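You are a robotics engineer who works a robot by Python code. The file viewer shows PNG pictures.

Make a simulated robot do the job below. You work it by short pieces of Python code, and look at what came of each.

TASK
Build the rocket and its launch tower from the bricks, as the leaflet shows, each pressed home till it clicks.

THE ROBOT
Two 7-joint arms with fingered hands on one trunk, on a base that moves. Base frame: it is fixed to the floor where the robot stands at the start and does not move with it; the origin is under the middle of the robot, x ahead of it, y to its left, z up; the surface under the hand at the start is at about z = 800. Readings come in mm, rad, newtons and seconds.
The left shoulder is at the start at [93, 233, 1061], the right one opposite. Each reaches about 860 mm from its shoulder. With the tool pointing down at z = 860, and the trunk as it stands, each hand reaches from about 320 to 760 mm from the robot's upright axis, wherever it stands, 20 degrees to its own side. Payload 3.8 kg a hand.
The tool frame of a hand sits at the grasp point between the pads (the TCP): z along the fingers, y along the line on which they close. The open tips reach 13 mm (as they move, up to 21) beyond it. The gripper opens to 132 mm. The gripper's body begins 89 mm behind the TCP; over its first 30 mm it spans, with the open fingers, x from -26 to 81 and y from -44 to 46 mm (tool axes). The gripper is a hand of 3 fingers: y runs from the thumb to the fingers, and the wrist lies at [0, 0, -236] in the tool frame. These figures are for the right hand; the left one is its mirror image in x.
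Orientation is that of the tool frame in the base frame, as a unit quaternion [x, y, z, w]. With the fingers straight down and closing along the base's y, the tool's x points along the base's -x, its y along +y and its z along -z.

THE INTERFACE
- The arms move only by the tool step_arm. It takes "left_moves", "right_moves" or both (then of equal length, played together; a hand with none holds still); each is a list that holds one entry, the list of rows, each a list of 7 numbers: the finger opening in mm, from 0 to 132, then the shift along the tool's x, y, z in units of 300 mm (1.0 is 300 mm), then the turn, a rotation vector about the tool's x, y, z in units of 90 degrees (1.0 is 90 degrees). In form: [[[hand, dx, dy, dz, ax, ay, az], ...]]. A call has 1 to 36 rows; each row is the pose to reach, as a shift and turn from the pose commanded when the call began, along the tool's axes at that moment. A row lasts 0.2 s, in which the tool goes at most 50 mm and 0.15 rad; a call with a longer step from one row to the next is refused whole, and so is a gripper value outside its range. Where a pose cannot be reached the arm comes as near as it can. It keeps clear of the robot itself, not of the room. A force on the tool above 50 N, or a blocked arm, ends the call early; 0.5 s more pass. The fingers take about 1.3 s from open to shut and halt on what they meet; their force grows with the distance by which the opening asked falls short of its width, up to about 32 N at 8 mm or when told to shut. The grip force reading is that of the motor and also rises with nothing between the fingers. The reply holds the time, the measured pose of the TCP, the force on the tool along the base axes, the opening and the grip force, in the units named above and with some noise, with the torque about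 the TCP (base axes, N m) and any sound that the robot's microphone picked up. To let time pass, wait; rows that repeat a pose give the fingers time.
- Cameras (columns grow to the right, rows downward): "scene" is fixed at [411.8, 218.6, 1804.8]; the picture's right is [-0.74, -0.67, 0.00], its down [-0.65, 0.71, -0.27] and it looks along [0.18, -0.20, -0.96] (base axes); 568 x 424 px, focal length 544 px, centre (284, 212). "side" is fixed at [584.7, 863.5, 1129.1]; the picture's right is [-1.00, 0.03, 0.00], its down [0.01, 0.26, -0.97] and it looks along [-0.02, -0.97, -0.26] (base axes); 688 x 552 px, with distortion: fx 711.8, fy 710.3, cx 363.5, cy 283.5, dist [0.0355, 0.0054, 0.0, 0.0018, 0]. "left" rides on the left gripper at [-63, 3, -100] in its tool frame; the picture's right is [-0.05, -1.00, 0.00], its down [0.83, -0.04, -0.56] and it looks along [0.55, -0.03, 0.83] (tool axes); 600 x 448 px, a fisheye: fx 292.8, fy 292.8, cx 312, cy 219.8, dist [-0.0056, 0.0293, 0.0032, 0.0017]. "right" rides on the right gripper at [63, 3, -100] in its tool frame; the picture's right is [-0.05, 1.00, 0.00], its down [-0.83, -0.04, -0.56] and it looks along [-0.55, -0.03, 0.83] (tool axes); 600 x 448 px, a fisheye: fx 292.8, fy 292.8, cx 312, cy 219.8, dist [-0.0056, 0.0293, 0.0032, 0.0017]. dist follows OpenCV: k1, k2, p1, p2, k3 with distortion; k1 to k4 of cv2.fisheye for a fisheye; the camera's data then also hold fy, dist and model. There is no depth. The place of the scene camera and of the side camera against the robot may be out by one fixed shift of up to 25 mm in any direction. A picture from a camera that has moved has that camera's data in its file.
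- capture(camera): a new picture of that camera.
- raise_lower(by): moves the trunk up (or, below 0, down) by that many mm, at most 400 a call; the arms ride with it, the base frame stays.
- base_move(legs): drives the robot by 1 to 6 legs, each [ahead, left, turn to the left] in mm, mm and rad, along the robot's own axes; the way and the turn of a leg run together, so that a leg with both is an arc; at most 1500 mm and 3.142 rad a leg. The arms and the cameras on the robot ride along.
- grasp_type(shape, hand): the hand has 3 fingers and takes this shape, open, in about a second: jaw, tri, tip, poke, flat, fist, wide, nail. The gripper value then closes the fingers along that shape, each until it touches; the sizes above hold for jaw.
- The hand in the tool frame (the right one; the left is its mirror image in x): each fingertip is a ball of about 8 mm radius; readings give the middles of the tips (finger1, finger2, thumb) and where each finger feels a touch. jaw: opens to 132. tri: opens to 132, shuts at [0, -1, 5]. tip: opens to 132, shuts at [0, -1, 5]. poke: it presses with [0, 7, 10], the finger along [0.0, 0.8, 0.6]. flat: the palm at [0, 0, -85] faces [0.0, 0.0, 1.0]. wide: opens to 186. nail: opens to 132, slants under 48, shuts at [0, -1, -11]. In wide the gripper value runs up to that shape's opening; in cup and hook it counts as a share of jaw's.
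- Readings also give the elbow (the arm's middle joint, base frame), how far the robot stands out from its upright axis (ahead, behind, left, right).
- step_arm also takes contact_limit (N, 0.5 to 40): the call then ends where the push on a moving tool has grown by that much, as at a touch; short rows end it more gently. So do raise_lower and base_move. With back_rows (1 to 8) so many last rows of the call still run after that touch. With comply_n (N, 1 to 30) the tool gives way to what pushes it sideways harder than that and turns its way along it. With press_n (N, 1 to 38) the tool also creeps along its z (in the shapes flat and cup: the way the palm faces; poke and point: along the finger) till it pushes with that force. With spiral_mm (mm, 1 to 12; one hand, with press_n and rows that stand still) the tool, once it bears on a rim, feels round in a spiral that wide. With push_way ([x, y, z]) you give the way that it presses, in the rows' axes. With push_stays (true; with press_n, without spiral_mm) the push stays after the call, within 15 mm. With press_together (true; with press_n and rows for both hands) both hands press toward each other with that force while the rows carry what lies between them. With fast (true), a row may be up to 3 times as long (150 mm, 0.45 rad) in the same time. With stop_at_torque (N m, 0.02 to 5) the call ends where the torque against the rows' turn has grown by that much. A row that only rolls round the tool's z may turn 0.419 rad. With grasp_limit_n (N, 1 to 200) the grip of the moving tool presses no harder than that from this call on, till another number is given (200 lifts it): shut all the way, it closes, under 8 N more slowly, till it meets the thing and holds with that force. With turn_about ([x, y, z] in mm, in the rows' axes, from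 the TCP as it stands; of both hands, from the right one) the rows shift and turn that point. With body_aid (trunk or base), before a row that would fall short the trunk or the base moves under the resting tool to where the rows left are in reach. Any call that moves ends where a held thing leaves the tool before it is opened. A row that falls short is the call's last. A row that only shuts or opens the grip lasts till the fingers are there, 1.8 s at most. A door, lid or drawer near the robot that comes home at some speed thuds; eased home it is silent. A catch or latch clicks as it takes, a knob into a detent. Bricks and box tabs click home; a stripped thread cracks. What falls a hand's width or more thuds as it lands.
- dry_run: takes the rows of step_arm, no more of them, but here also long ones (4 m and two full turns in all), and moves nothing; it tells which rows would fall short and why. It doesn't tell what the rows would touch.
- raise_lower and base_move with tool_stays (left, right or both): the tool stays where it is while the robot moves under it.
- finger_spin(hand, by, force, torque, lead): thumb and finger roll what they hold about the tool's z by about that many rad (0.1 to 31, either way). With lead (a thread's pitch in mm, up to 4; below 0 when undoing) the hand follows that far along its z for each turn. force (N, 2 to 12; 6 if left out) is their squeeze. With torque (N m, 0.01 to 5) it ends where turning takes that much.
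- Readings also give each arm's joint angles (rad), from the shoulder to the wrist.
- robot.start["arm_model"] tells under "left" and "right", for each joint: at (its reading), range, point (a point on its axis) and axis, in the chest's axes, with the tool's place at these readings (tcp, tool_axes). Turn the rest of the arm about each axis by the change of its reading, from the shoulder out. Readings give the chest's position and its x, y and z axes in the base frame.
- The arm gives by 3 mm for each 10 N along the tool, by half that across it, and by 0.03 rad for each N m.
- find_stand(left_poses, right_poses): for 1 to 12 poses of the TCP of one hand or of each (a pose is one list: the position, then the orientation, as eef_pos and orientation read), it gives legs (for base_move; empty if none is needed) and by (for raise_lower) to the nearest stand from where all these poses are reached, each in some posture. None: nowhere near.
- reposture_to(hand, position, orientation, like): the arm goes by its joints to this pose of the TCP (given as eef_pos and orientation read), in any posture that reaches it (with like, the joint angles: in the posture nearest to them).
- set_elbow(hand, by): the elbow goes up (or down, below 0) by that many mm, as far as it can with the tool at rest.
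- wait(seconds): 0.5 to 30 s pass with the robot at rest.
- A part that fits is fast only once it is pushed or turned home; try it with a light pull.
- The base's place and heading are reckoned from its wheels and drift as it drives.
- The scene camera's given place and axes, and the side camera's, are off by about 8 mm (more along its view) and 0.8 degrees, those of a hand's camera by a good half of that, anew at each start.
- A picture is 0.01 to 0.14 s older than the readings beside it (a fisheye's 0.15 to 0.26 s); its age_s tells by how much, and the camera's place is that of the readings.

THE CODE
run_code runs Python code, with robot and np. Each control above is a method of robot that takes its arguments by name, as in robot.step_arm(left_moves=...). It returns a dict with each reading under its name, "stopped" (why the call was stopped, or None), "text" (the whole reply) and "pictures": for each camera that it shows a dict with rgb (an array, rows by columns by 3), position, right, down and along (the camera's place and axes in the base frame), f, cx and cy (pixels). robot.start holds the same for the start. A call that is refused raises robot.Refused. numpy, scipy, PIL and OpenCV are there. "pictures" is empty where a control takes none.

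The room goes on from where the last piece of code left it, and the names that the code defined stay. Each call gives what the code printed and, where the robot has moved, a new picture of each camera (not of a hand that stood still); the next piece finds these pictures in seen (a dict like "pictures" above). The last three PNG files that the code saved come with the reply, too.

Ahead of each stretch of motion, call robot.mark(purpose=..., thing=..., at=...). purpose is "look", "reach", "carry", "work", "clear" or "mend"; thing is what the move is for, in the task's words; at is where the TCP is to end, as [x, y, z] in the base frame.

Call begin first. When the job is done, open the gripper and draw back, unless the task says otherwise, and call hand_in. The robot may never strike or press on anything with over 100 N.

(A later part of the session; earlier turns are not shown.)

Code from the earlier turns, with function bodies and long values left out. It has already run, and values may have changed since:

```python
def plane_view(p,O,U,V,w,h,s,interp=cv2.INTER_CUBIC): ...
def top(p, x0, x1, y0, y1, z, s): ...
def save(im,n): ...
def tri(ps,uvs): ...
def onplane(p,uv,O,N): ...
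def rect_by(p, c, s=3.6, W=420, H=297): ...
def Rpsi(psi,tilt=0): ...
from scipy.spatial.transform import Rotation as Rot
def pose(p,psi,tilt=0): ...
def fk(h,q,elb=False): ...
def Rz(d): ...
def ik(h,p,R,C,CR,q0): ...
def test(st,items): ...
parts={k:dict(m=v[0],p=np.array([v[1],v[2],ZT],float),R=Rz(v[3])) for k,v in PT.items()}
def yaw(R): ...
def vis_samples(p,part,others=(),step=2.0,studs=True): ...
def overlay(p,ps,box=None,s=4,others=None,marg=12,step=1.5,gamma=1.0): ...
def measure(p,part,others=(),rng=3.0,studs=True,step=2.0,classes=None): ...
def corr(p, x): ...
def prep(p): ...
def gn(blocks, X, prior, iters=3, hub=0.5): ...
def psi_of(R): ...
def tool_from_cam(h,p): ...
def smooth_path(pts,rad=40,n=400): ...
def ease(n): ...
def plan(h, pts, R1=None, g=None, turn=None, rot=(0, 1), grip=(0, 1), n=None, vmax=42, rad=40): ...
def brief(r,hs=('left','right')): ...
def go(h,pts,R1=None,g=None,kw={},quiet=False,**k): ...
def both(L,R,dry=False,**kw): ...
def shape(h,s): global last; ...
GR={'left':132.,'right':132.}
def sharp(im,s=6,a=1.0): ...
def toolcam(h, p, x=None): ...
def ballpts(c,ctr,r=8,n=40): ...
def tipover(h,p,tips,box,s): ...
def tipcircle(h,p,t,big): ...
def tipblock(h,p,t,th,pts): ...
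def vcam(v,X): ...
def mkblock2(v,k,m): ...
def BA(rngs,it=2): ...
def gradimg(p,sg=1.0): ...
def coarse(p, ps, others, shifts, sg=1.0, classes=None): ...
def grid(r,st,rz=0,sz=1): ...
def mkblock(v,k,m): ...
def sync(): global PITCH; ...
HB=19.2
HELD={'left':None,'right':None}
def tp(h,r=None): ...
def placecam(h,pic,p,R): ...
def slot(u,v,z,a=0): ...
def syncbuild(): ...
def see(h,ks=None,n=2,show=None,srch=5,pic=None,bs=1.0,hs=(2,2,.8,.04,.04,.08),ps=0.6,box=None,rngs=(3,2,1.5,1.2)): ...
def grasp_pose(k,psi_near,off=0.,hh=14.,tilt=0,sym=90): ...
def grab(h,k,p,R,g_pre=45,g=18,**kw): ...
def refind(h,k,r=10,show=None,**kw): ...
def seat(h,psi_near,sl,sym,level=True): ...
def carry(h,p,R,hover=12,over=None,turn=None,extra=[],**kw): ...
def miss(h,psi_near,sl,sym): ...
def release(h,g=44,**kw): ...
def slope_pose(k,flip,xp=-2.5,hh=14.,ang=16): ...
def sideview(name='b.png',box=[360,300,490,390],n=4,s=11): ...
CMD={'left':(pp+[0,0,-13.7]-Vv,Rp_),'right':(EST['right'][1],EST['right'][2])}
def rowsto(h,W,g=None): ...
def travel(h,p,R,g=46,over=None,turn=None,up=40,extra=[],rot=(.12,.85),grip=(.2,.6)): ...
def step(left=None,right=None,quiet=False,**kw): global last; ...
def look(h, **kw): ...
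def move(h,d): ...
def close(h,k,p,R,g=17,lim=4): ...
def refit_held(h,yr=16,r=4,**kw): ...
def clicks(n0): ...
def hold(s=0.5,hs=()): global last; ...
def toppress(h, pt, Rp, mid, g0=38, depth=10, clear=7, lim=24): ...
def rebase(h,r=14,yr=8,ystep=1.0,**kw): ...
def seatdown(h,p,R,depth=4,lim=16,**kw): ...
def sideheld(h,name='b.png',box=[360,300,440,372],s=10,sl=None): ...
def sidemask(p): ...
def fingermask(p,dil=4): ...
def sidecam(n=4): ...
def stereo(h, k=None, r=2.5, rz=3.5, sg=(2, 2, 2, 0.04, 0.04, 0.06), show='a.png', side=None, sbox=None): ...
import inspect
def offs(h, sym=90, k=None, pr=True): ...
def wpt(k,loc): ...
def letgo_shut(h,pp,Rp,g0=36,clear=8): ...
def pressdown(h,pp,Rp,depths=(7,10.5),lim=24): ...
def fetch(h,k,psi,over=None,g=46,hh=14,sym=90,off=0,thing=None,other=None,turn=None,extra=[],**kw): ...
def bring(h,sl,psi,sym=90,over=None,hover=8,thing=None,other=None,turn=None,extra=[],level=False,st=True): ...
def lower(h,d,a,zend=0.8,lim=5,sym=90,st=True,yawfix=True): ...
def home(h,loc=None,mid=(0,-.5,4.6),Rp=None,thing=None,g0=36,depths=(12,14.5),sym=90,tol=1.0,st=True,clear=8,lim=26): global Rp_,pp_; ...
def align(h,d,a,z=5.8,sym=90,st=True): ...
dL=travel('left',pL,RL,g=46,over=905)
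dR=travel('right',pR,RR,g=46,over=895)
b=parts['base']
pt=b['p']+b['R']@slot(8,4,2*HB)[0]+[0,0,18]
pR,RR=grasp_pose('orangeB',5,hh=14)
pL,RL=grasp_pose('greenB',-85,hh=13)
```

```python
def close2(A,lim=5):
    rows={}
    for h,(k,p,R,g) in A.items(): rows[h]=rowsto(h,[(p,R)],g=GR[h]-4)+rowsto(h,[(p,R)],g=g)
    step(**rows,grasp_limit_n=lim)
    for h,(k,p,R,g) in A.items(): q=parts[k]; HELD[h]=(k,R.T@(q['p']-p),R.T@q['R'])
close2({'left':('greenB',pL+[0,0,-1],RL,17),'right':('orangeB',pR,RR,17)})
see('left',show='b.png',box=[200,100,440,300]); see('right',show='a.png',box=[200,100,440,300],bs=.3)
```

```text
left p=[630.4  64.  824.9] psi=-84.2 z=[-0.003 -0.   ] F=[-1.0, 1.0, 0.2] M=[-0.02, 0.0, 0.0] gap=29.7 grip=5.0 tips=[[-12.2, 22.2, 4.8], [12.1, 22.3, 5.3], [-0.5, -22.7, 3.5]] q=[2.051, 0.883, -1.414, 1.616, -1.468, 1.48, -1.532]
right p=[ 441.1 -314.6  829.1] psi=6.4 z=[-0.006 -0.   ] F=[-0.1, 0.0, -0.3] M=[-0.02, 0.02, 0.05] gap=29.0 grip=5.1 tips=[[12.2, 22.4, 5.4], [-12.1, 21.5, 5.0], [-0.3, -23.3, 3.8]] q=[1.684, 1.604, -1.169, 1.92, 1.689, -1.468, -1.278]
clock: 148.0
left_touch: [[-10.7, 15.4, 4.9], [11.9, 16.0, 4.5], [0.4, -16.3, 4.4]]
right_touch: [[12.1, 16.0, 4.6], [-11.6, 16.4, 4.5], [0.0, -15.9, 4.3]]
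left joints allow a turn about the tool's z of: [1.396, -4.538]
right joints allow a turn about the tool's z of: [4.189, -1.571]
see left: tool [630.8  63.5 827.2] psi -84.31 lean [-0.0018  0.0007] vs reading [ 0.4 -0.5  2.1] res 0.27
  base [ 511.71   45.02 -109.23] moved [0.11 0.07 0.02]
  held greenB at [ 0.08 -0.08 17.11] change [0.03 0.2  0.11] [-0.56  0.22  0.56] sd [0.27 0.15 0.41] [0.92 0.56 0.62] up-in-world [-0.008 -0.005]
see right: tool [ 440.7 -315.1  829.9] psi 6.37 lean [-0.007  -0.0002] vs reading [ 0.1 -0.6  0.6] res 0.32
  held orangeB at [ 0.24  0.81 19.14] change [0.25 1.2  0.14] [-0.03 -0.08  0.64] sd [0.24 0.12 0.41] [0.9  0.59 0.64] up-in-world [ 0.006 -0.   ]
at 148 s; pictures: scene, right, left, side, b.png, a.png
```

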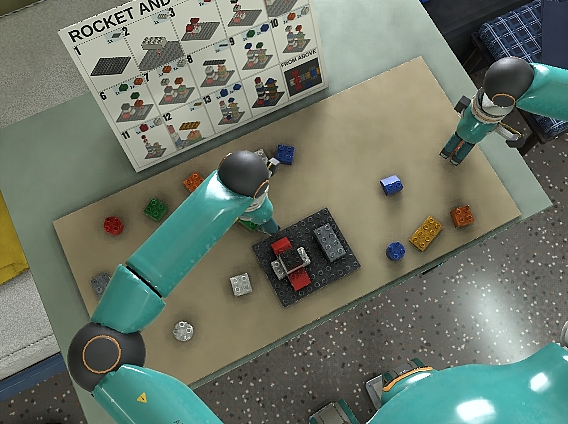

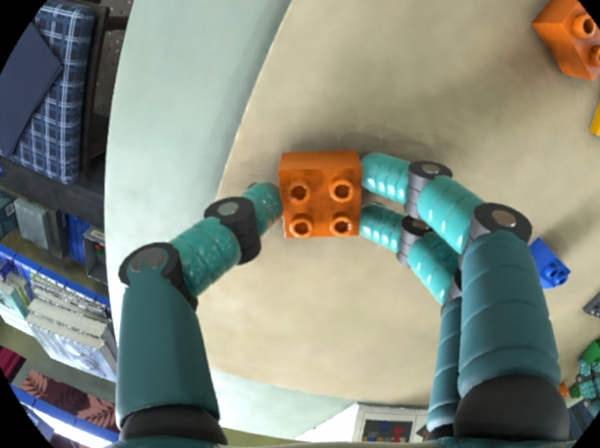

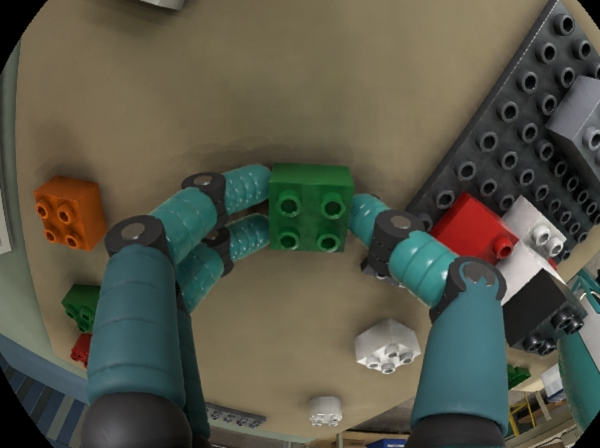

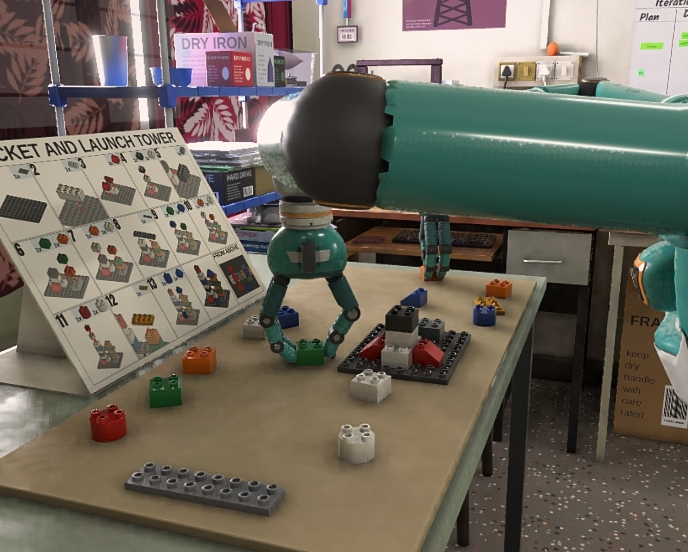

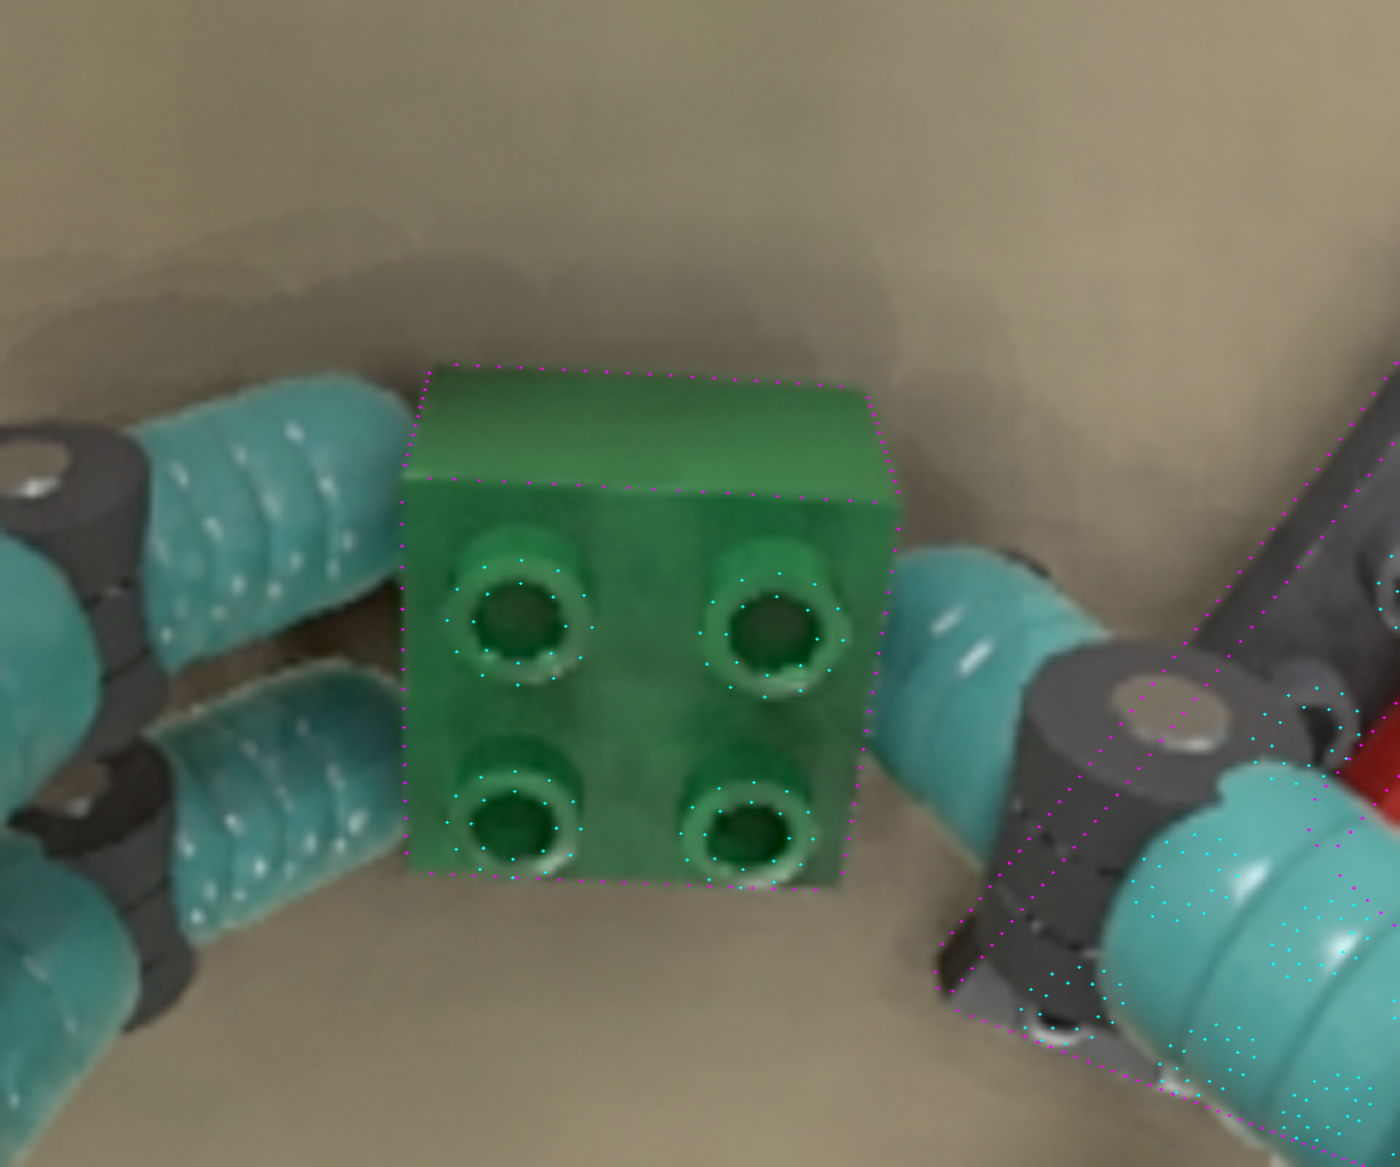

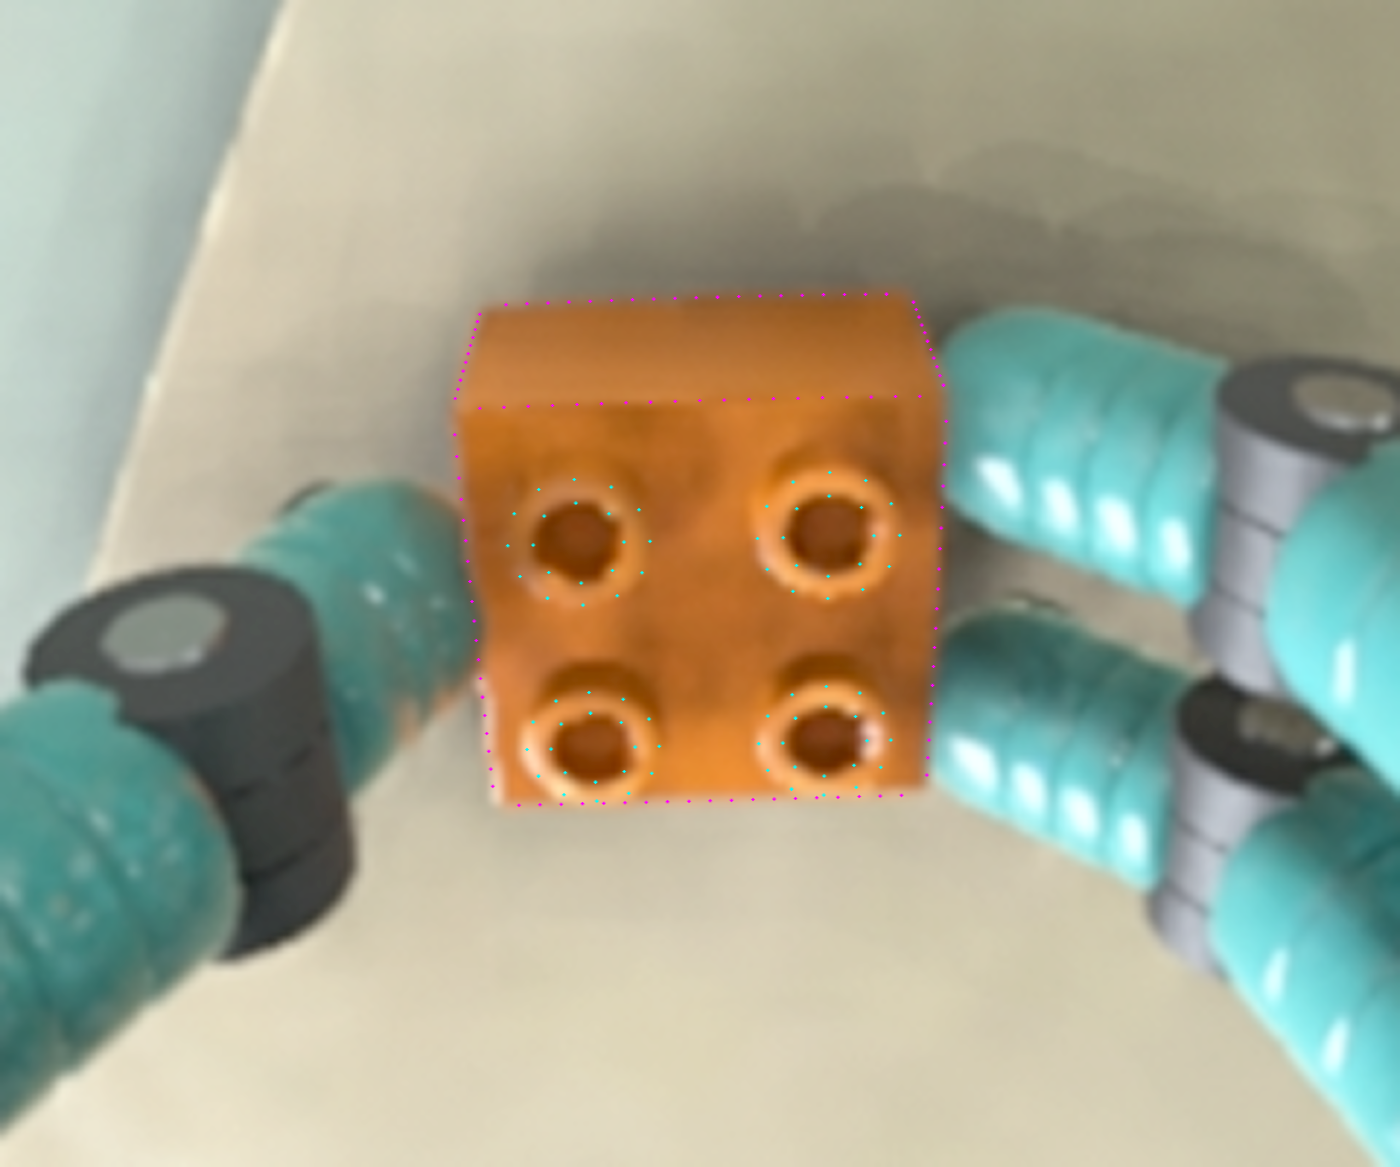

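```python
def setdown(h,d,a,sym=90,zend=.8,st=True):
    for i in range(2):
        if np.linalg.norm(d[:2])>1.3 or abs(a)>1.2: d,a=align(h,d,a,sym=sym,st=st)
    if np.linalg.norm(d[:2])<=1.3: d,a=lower(h,d,a,sym=sym,zend=zend,st=st)
    return d,a
p,R=seat('right',70,slot(8,4,HB),90,level=True)
print(robot.dry_run(right_moves=[plan('right',**travel('right',p+[0,0,8],R,g=17,over=890))])['text'])
d,a=bring('right',slot(8,4,HB),70,over=888,thing='orange 2x2 brick',level=True)
d,a=setdown('right',d,a)
```

```text
every row is in reach
right fingertips at the last pose, as now bent (base frame): [[472.0, -4.0, 858.0], [480.0, 18.0, 858.0], [519.0, -7.0, 858.0]]
right p=[497.1   1.3 861.9] psi=71.6 z=[0.002 0.004] F=[0.0, 1.2, 0.3] M=[0.0, -0.02, -0.01] gap=28.4 grip=5.3 tips=[[12.2, 22.4, 5.4], [-12.1, 21.5, 5.0], [-0.3, -23.3, 3.8]] q=[1.974, 0.806, -1.176, 1.939, 1.635, -1.658, -1.58]
clock: 151.0
left_touch: [[-11.6, 16.0, 5.0], [12.9, 16.2, 4.6], [0.4, -16.4, 4.1]]
right_touch: [[12.7, 15.6, 5.0], [-11.5, 15.4, 4.7], [-0.1, -16.1, 4.2]]
right joints allow a turn about the tool's z of: [4.538, -1.396]
see right: tool [497.4   1.  862.6] psi 71.63 lean [0.0016 0.005 ] vs reading [ 0.1  0.4 -0.6] res 0.35
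  base [ 510.98   45.13 -109.26] moved [-0.73  0.11 -0.03]
  held orangeB at [ 0.43  0.19 19.1 ] change [ 0.03 -0.47 -0.05] [ 0.62  0.64 -0.4 ] sd [0.24 0.12 0.41] [0.85 0.57 0.62] up-in-world [-0.009  0.008]
  vs commanded [ 0.6  1.1 -0.6] [ 0.29 -0.09  0.22]
  stereo: in hand [ 0.84  0.08 18.32] points [152, 178] sd [0.1  0.12 0.16] [0.5 0.6 0.4]
orangeB: off u -0.89 v 1.65 z 8.21 yaw 0.26 tilt [-0.3 -0.9]
right p=[495.9  -1.1 860.4] psi=71.8 z=[-0.006  0.001] F=[-0.5, 0.8, 0.2] M=[0.01, 0.0, 0.01] gap=28.4 grip=4.8 tips=[[12.2, 22.4, 5.4], [-12.1, 21.5, 5.0], [-0.3, -23.3, 3.8]] q=[2.002, 0.817, -1.206, 1.946, 1.655, -1.641, -1.576]
clock: 152.9
left_mean force: [-0.16, -0.01, 0.12]
left_touch: [[-11.0, 16.4, 5.1], [11.7, 16.3, 5.4], [-0.1, -15.9, 4.4]]
right_mean force: [0.08, 0.12, -0.39]
right_touch: [[12.4, 16.2, 5.4], [-11.9, 16.2, 5.1], [0.1, -15.7, 4.0]]
see right: tool [ 4.947e+02 -3.000e-01  8.602e+02] psi 71.65 lean [-0.0055 -0.0001] vs reading [-0.3  0.3 -0.3] res 0.33
  base [ 511.02   45.02 -109.23] moved [ 0.04 -0.11  0.03]
  held orangeB at [ 0.53  0.19 18.62] change [-0.22  0.04  0.3 ] [-0.32 -0.39 -0.35] sd [0.23 0.13 0.4 ] [0.84 0.58 0.6 ] up-in-world [-0.003  0.008]
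  vs commanded [-0.8 -1.  -0.1] [-0.29  0.41  0.02]
  stereo: in hand [ 0.77  0.09 18.17] points [150, 164] sd [0.1  0.11 0.16] [0.5 0.6 0.4]
orangeB: off u 1.17 v -0.60 z 5.88 yaw 0.41 tilt [-0.6 -0.7]
right p=[4.968e+02 4.000e-01 8.595e+02] psi=71.3 z=[-0.004  0.002] F=[-0.5, 1.1, -0.1] M=[-0.02, 0.02, -0.03] gap=28.4 grip=5.2 tips=[[12.2, 22.4, 5.4], [-12.1, 21.5, 5.0], [-0.3, -23.3, 3.8]] q=[2.004, 0.813, -1.206, 1.941, 1.655, -1.641, -1.567]
clock: 154.1
left_mean force: [-0.3, 0.2, 0.11]
left_touch: [[-10.8, 16.1, 5.1], [11.6, 15.8, 5.3], [0.0, -16.1, 4.1]]
right_mean force: [0.24, -0.09, 0.4]
right_touch: [[12.1, 15.4, 6.0], [-12.3, 15.9, 5.5], [0.0, -15.6, 4.5]]
see right: tool [495.8   0.9 860.2] psi 71.21 lean [-0.0042  0.0006] vs reading [ 0.2 -0.   0.1] res 0.33
  base [ 510.87   44.93 -109.2 ] moved [-0.15 -0.09  0.03]
  held orangeB at [ 0.66  0.17 18.71] change [-0.12  0.    0.54] [-0.39  0.06 -0.17] sd [0.24 0.13 0.41] [0.84 0.57 0.6 ] up-in-world [-0.003  0.013]
  vs commanded [0.  0.2 0.1] [ 0.03 -0.07 -0.04]
  stereo: in hand [ 0.89  0.02 18.3 ] points [155, 171] sd [0.1  0.11 0.16] [0.5 0.5 0.4]
orangeB: off u -0.27 v 0.13 z 5.77 yaw -0.20 tilt [-0.8 -0.9]
right p=[496.    1.2 855.7] psi=71.0 z=[-0.004 -0.001] F=[-1.2, 0.7, 3.9] M=[0.04, 0.03, -0.04] gap=28.4 grip=4.2 tips=[[12.2, 22.4, 5.4], [-12.1, 21.5, 5.0], [-0.3, -23.3, 3.8]] q=[1.997, 0.813, -1.21, 1.944, 1.646, -1.637, -1.567]
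clock: 155.6
left_touch: [[-11.2, 15.2, 5.3], [11.3, 14.9, 4.6], [-0.1, -15.5, 4.0]]
right_touch: [[11.8, 15.8, 4.6], [-10.8, 16.0, 5.3], [-0.6, -15.4, 4.1]]
right joints allow a turn about the tool's z of: [4.538, -1.396]
right p=[496.    1.2 855.6] psi=71.2 z=[-0.003  0.   ] F=[-0.6, -0.3, 4.4] M=[0.02, -0.05, -0.01] gap=28.4 grip=5.0 tips=[[12.2, 22.4, 5.4], [-12.1, 21.5, 5.0], [-0.3, -23.3, 3.8]] q=[1.997, 0.813, -1.208, 1.944, 1.646, -1.637, -1.567]
clock: 156.1
left_mean force: [0.15, -0.33, 0.33]
left_touch: [[-10.7, 15.5, 5.0], [11.7, 14.7, 4.6], [-0.9, -16.3, 3.8]]
right_mean force: [-0.49, -0.04, 4.08]
right_touch: [[11.3, 16.5, 5.1], [-11.3, 16.1, 5.2], [-0.1, -16.2, 4.4]]
see right: tool [4.952e+02 5.000e-01 8.570e+02] psi 71.15 lean [-0.0037 -0.0001] vs reading [ 0.1 -0.3  0.7] res 0.33
  base [ 510.65   45.   -109.3 ] moved [-0.22  0.07 -0.1 ]
  held orangeB at [ 0.55  0.14 18.04] change [-0.28  0.01 -0.26] [-0.47 -0.26  0.01] sd [0.24 0.13 0.44] [0.87 0.6  0.6 ] up-in-world [-0.005  0.012]
  stereo: in hand [ 0.71  0.03 17.49] points [146, 156] sd [0.1  0.12 0.18] [0.5 0.6 0.4]
orangeB: off u 0.02 v 0.07 z 3.42 yaw -0.31 tilt [-0.4 -1.1]
at 156 s; pictures: scene, right, side, a.png
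```

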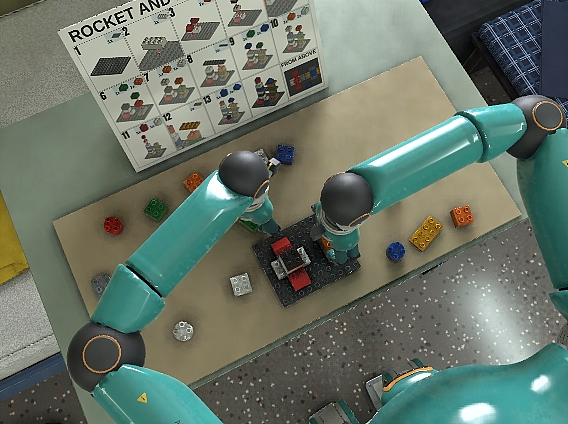

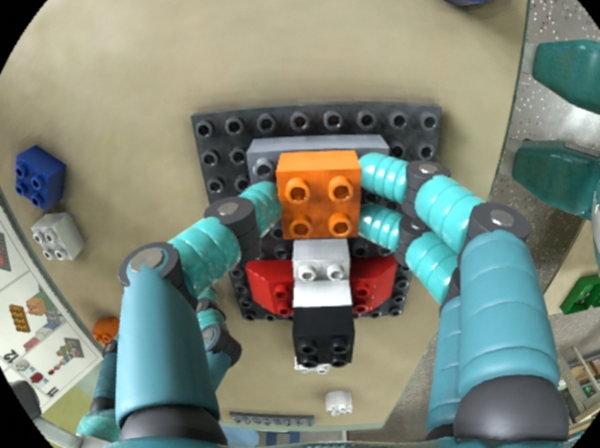

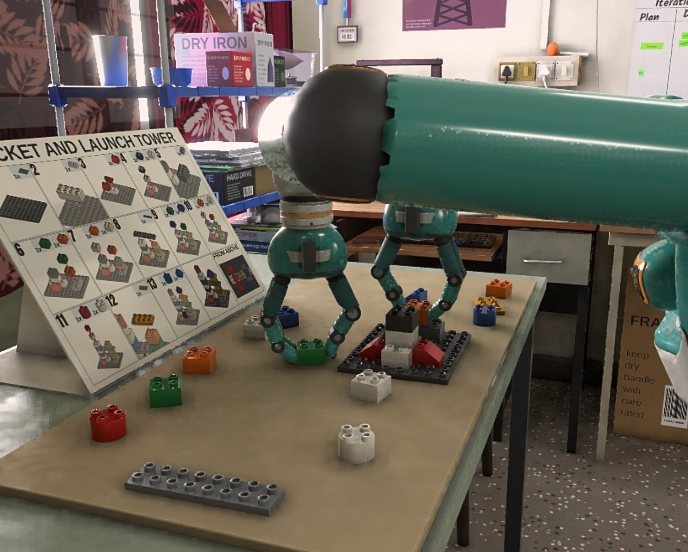

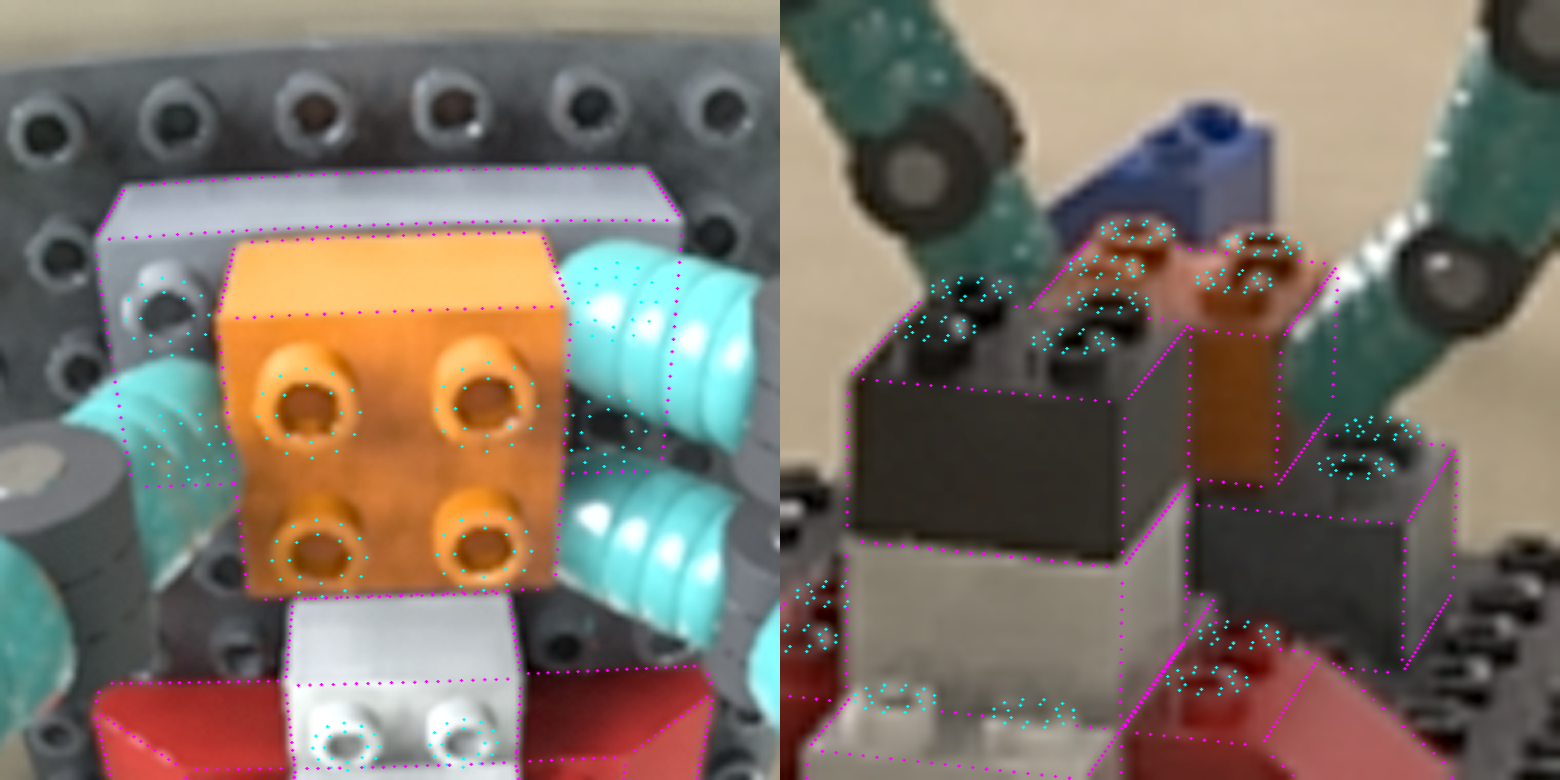

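```python
home('right',thing='orange 2x2 brick')
```

```text
right p=[494.6  -0.9 879. ] psi=71.2 z=[-0.006  0.001] F=[-0.7, -0.1, 0.4] M=[-0.05, -0.04, 0.02] gap=0.0 grip=14.5 tips=[[12.9, 4.0, 4.7], [-11.6, 3.8, 4.3], [0.1, -2.5, 2.5]] q=[2.03, 0.82, -1.178, 1.937, 1.691, -1.67, -1.567]
clock: 160.4
left_touch: [[-11.0, 14.5, 4.7], [12.4, 16.2, 4.7], [0.0, -16.2, 3.8]]
right joints allow a turn about the tool's z of: [4.538, -1.396]
see right: tool [4.943e+02 1.000e-01 8.797e+02] psi 71.17 lean [-0.0049 -0.    ] vs reading [0.5 0.5 0.1] res 0.30
  base [ 510.8    44.88 -109.28] moved [ 0.15 -0.12  0.02]
  vs commanded [-0.1  0.  -0.3] [-0.    0.28 -0.04]
points [87, 171] sd [0.12 0.12 0.2 ] [0.6 0.7 0.5]
orangeB: off u -0.04 v 0.09 z 3.45 yaw -0.36 tilt [-0.4 -0.7]
right p=[4.950e+02 6.000e-01 8.699e+02] psi=71.2 z=[0.008 0.003] F=[-1.7, -1.1, 20.4] M=[0.02, 0.04, 0.0] gap=0.0 grip=14.8 tips=[[11.8, 2.4, 3.4], [-11.6, 2.3, 2.5], [0.4, -2.3, 2.3]] q=[2.007, 0.819, -1.187, 1.948, 1.658, -1.653, -1.564]
clock: 162.6
left_touch: [[-11.1, 15.3, 5.0], [11.9, 16.6, 4.8], [0.5, -15.7, 4.5]]
right joints allow a turn about the tool's z of: [4.538, -1.396]
heard: click
CLICKS [' click']
see right: tool [4.948e+02 6.000e-01 8.689e+02] psi 71.19 lean [0.0066 0.0035] vs reading [ 0.7  0.1 -0.3] res 0.33
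  base [ 510.55   44.91 -109.31] moved [-0.25  0.03 -0.03]
points [82, 118] sd [0.13 0.14 0.28] [0.6 0.7 0.6]
orangeB: off u -0.06 v -0.02 z 0.23 yaw -0.30 tilt [-0.2 -0.1]
at 163 s; pictures: scene, right, side, a.png, b.png
```

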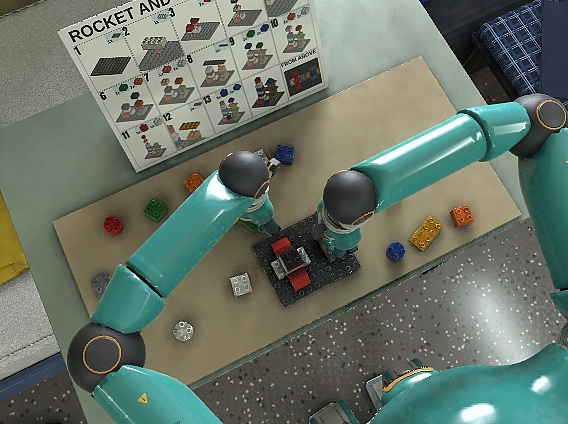

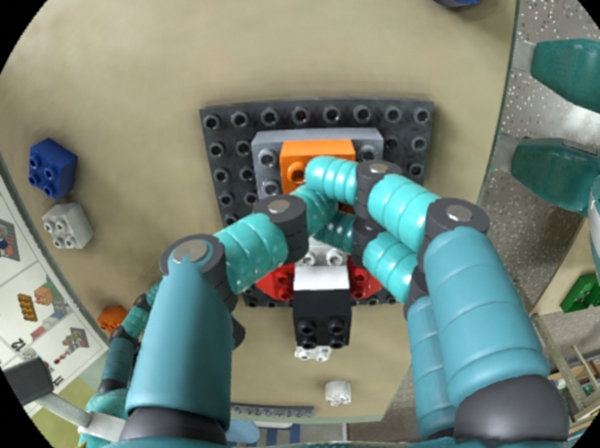

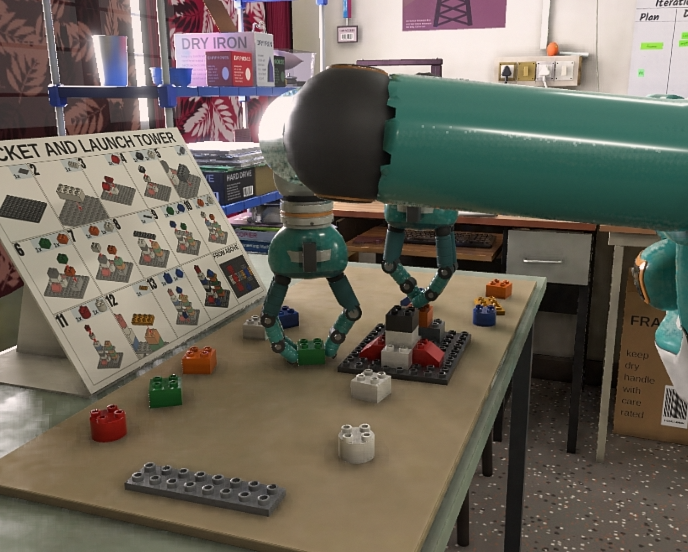

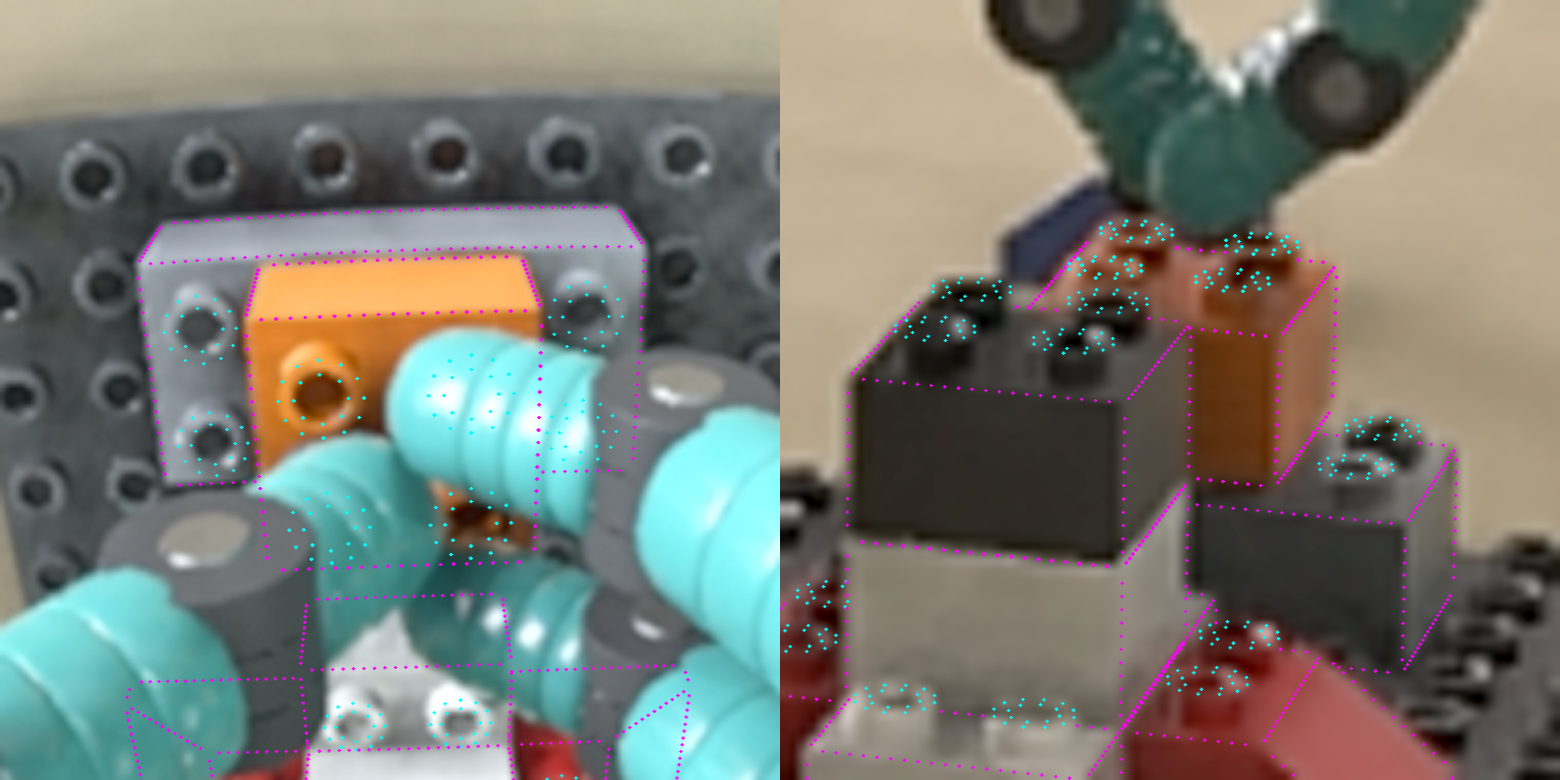

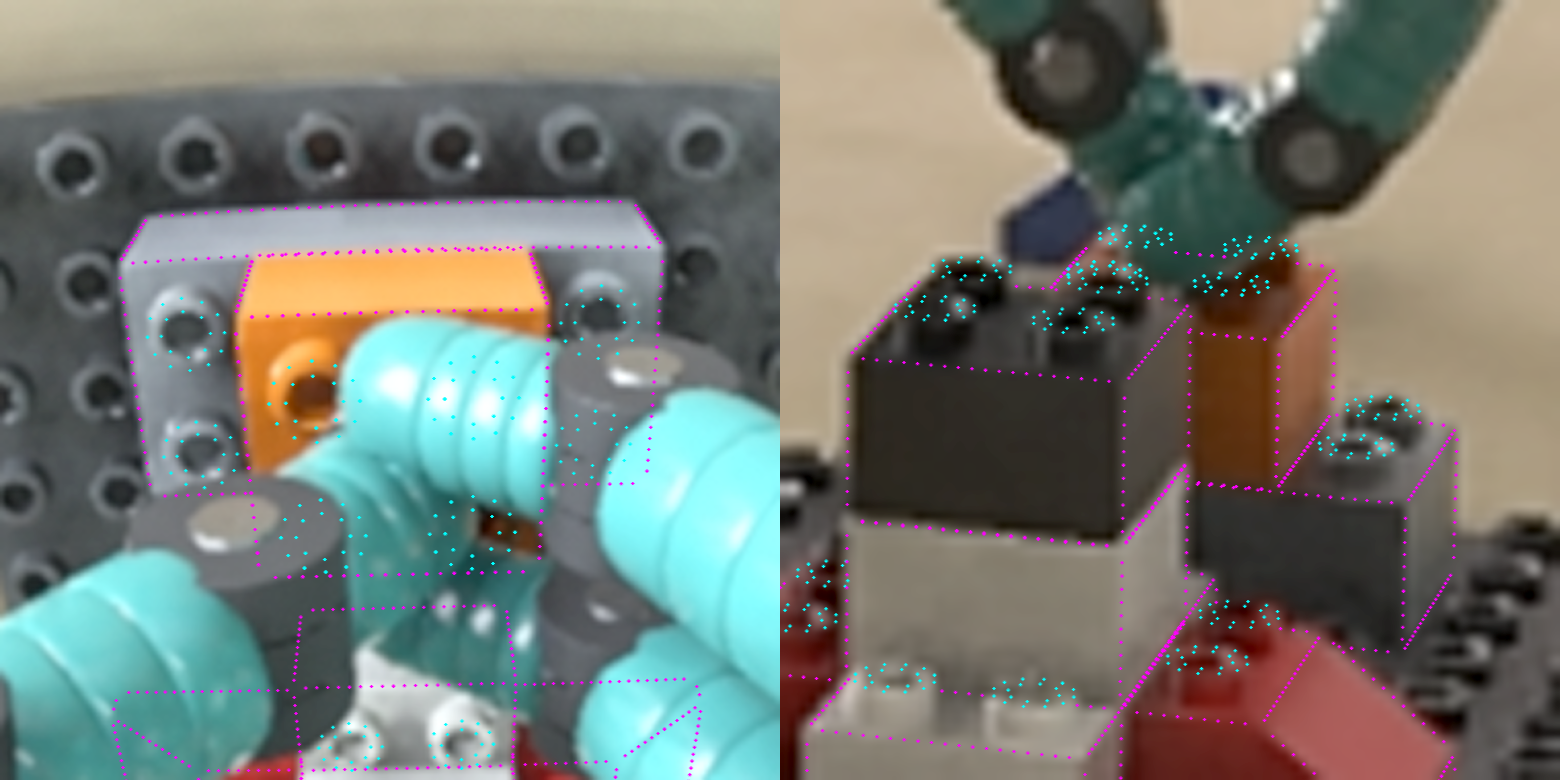

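```python
see('left')
pR,RR=grasp_pose('orangeC',60,hh=13); dR=travel('right',pR,RR,g=46,over=905)
p,R=seat('left',-109,slot(8,4,2*HB),90,level=True)
both(travel('left',p+[0,0,8],R,g=17,over=915),dR,dry=True)
```

```text
see left: tool [629.8  63.5 827.5] psi -84.29 lean [-0.0013  0.0013] vs reading [ 0.  -0.4  2.5] res 0.26
  base [ 511.43   44.74 -109.3 ] moved [ 0.88 -0.16  0.01]
  held greenB at [ 0.18 -0.53 16.9 ] change [-0.   -0.39 -0.21] [0.27 0.48 0.26] sd [0.33 0.17 0.46] [1.02 0.66 0.66] up-in-world [-0.003 -0.014]
every row is in reach
left fingertips at the last pose, as now bent (base frame): [[514.0, -18.0, 874.0], [521.0, 5.0, 874.0], [475.0, 8.0, 875.0]]
right fingertips at the last pose, as now bent (base frame): [[339.0, -216.0, 825.0], [352.0, -195.0, 825.0], [349.0, -208.0, 826.0]]
at 163 s; pictures: scene, side
```

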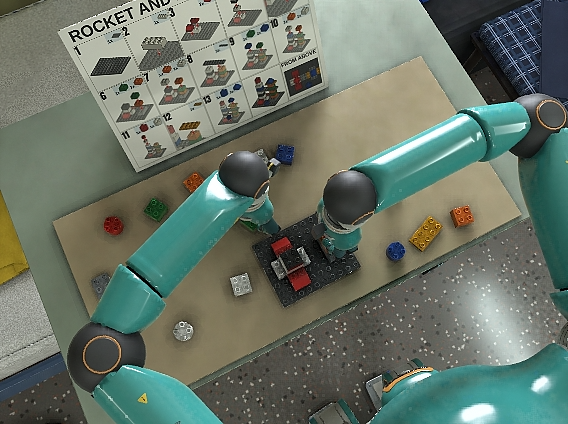

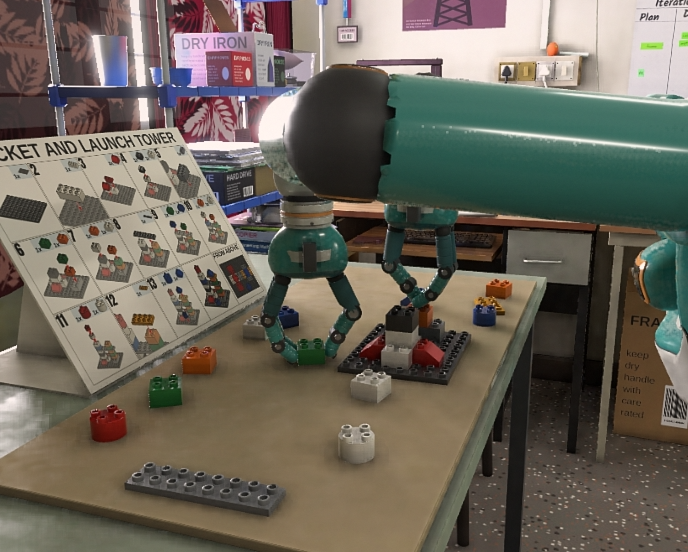

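```python
def showpath(h,d,n=None):
    rows=plan(h,**dict(d,**({'n':n} if n else {}))); p0,R0=CMD[h]
    for r in rows: print(np.round(p0+R0@np.array(r[1:4])*300,1),round(r[0]),round(psi_of(R0@Rot.from_rotvec(np.array(r[4:])*np.pi/2).as_matrix())))
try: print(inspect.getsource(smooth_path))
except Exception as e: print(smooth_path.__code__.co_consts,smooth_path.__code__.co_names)
print(CMD['right'][0]); showpath('right',dR); print(); showpath('left',travel('left',p+[0,0,8],R,g=17,over=915))
```

```text
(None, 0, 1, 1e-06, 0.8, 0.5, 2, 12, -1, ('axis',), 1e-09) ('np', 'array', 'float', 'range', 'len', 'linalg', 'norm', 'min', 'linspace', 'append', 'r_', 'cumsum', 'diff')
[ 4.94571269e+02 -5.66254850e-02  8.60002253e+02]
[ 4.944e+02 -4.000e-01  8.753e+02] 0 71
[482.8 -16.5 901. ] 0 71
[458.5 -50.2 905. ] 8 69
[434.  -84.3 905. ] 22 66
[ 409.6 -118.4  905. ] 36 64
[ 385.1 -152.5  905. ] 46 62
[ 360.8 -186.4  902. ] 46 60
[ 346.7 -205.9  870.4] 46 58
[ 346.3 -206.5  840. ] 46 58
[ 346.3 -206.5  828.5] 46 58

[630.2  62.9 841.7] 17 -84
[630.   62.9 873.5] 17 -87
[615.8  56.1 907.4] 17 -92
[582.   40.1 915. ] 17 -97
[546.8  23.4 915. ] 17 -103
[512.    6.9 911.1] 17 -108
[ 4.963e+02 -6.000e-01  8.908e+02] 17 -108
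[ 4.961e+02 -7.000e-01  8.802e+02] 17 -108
at 163 s; pictures: none, as the robot has not moved
```

```python
d,a=bring('left',slot(8,4,2*HB),-109,over=915,thing='green 2x2 brick',level=True,other=dR)
```

```text
left p=[4.966e+02 7.000e-01 8.796e+02] psi=-108.4 z=[-0.002 -0.004] F=[0.1, -0.9, 0.5] M=[-0.01, 0.03, -0.02] gap=30.1 grip=4.9 tips=[[-12.2, 22.2, 4.8], [12.1, 22.3, 5.3], [-0.5, -22.7, 3.5]] q=[2.206, 0.698, -1.361, 1.808, -1.375, 1.529, -1.541]
right p=[ 347.4 -205.5  828.4] psi=58.3 z=[0.004 0.005] F=[0.2, 0.3, 0.6] M=[-0.02, 0.0, 0.01] gap=45.6 grip=0.0 tips=[[12.4, 31.5, 5.5], [-12.2, 31.4, 5.6], [-0.3, -31.6, 4.3]] q=[1.665, 1.71, -1.119, 2.447, 1.684, -1.41, -1.756]
clock: 165.0
left_touch: [[-11.1, 15.8, 5.3], [11.6, 15.4, 4.2], [0.0, -16.0, 3.4]]
left joints allow a turn about the tool's z of: [1.396, -5.061]
right joints allow a turn about the tool's z of: [4.712, -1.222]
see left: tool [ 4.962e+02 -2.000e-01  8.807e+02] psi -108.40 lean [-0.003 -0.003] vs reading [-0.1 -0.6  1.4] res 0.27
  base [ 510.99   45.03 -109.4 ] moved [-0.44  0.28 -0.09]
  held greenB at [-1.000e-02 -6.500e-01  1.667e+01] change [-0.19 -0.04 -0.23] [ 0.39  0.02 -0.18] sd [0.25 0.15 0.39] [0.85 0.54 0.68] up-in-world [ 0.001 -0.009]
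  vs commanded [0.1 0.5 0.5] [-0.17  0.17  0.07]
  stereo: in hand [-0.41 -0.71 15.94] points [162, 153] sd [0.1  0.12 0.15] [0.5 0.6 0.5]
greenB: off u 0.27 v 0.32 z 9.51 yaw 0.72 tilt [0.5 0.6]
at 166 s; pictures: scene, right, left, side, a.png
```

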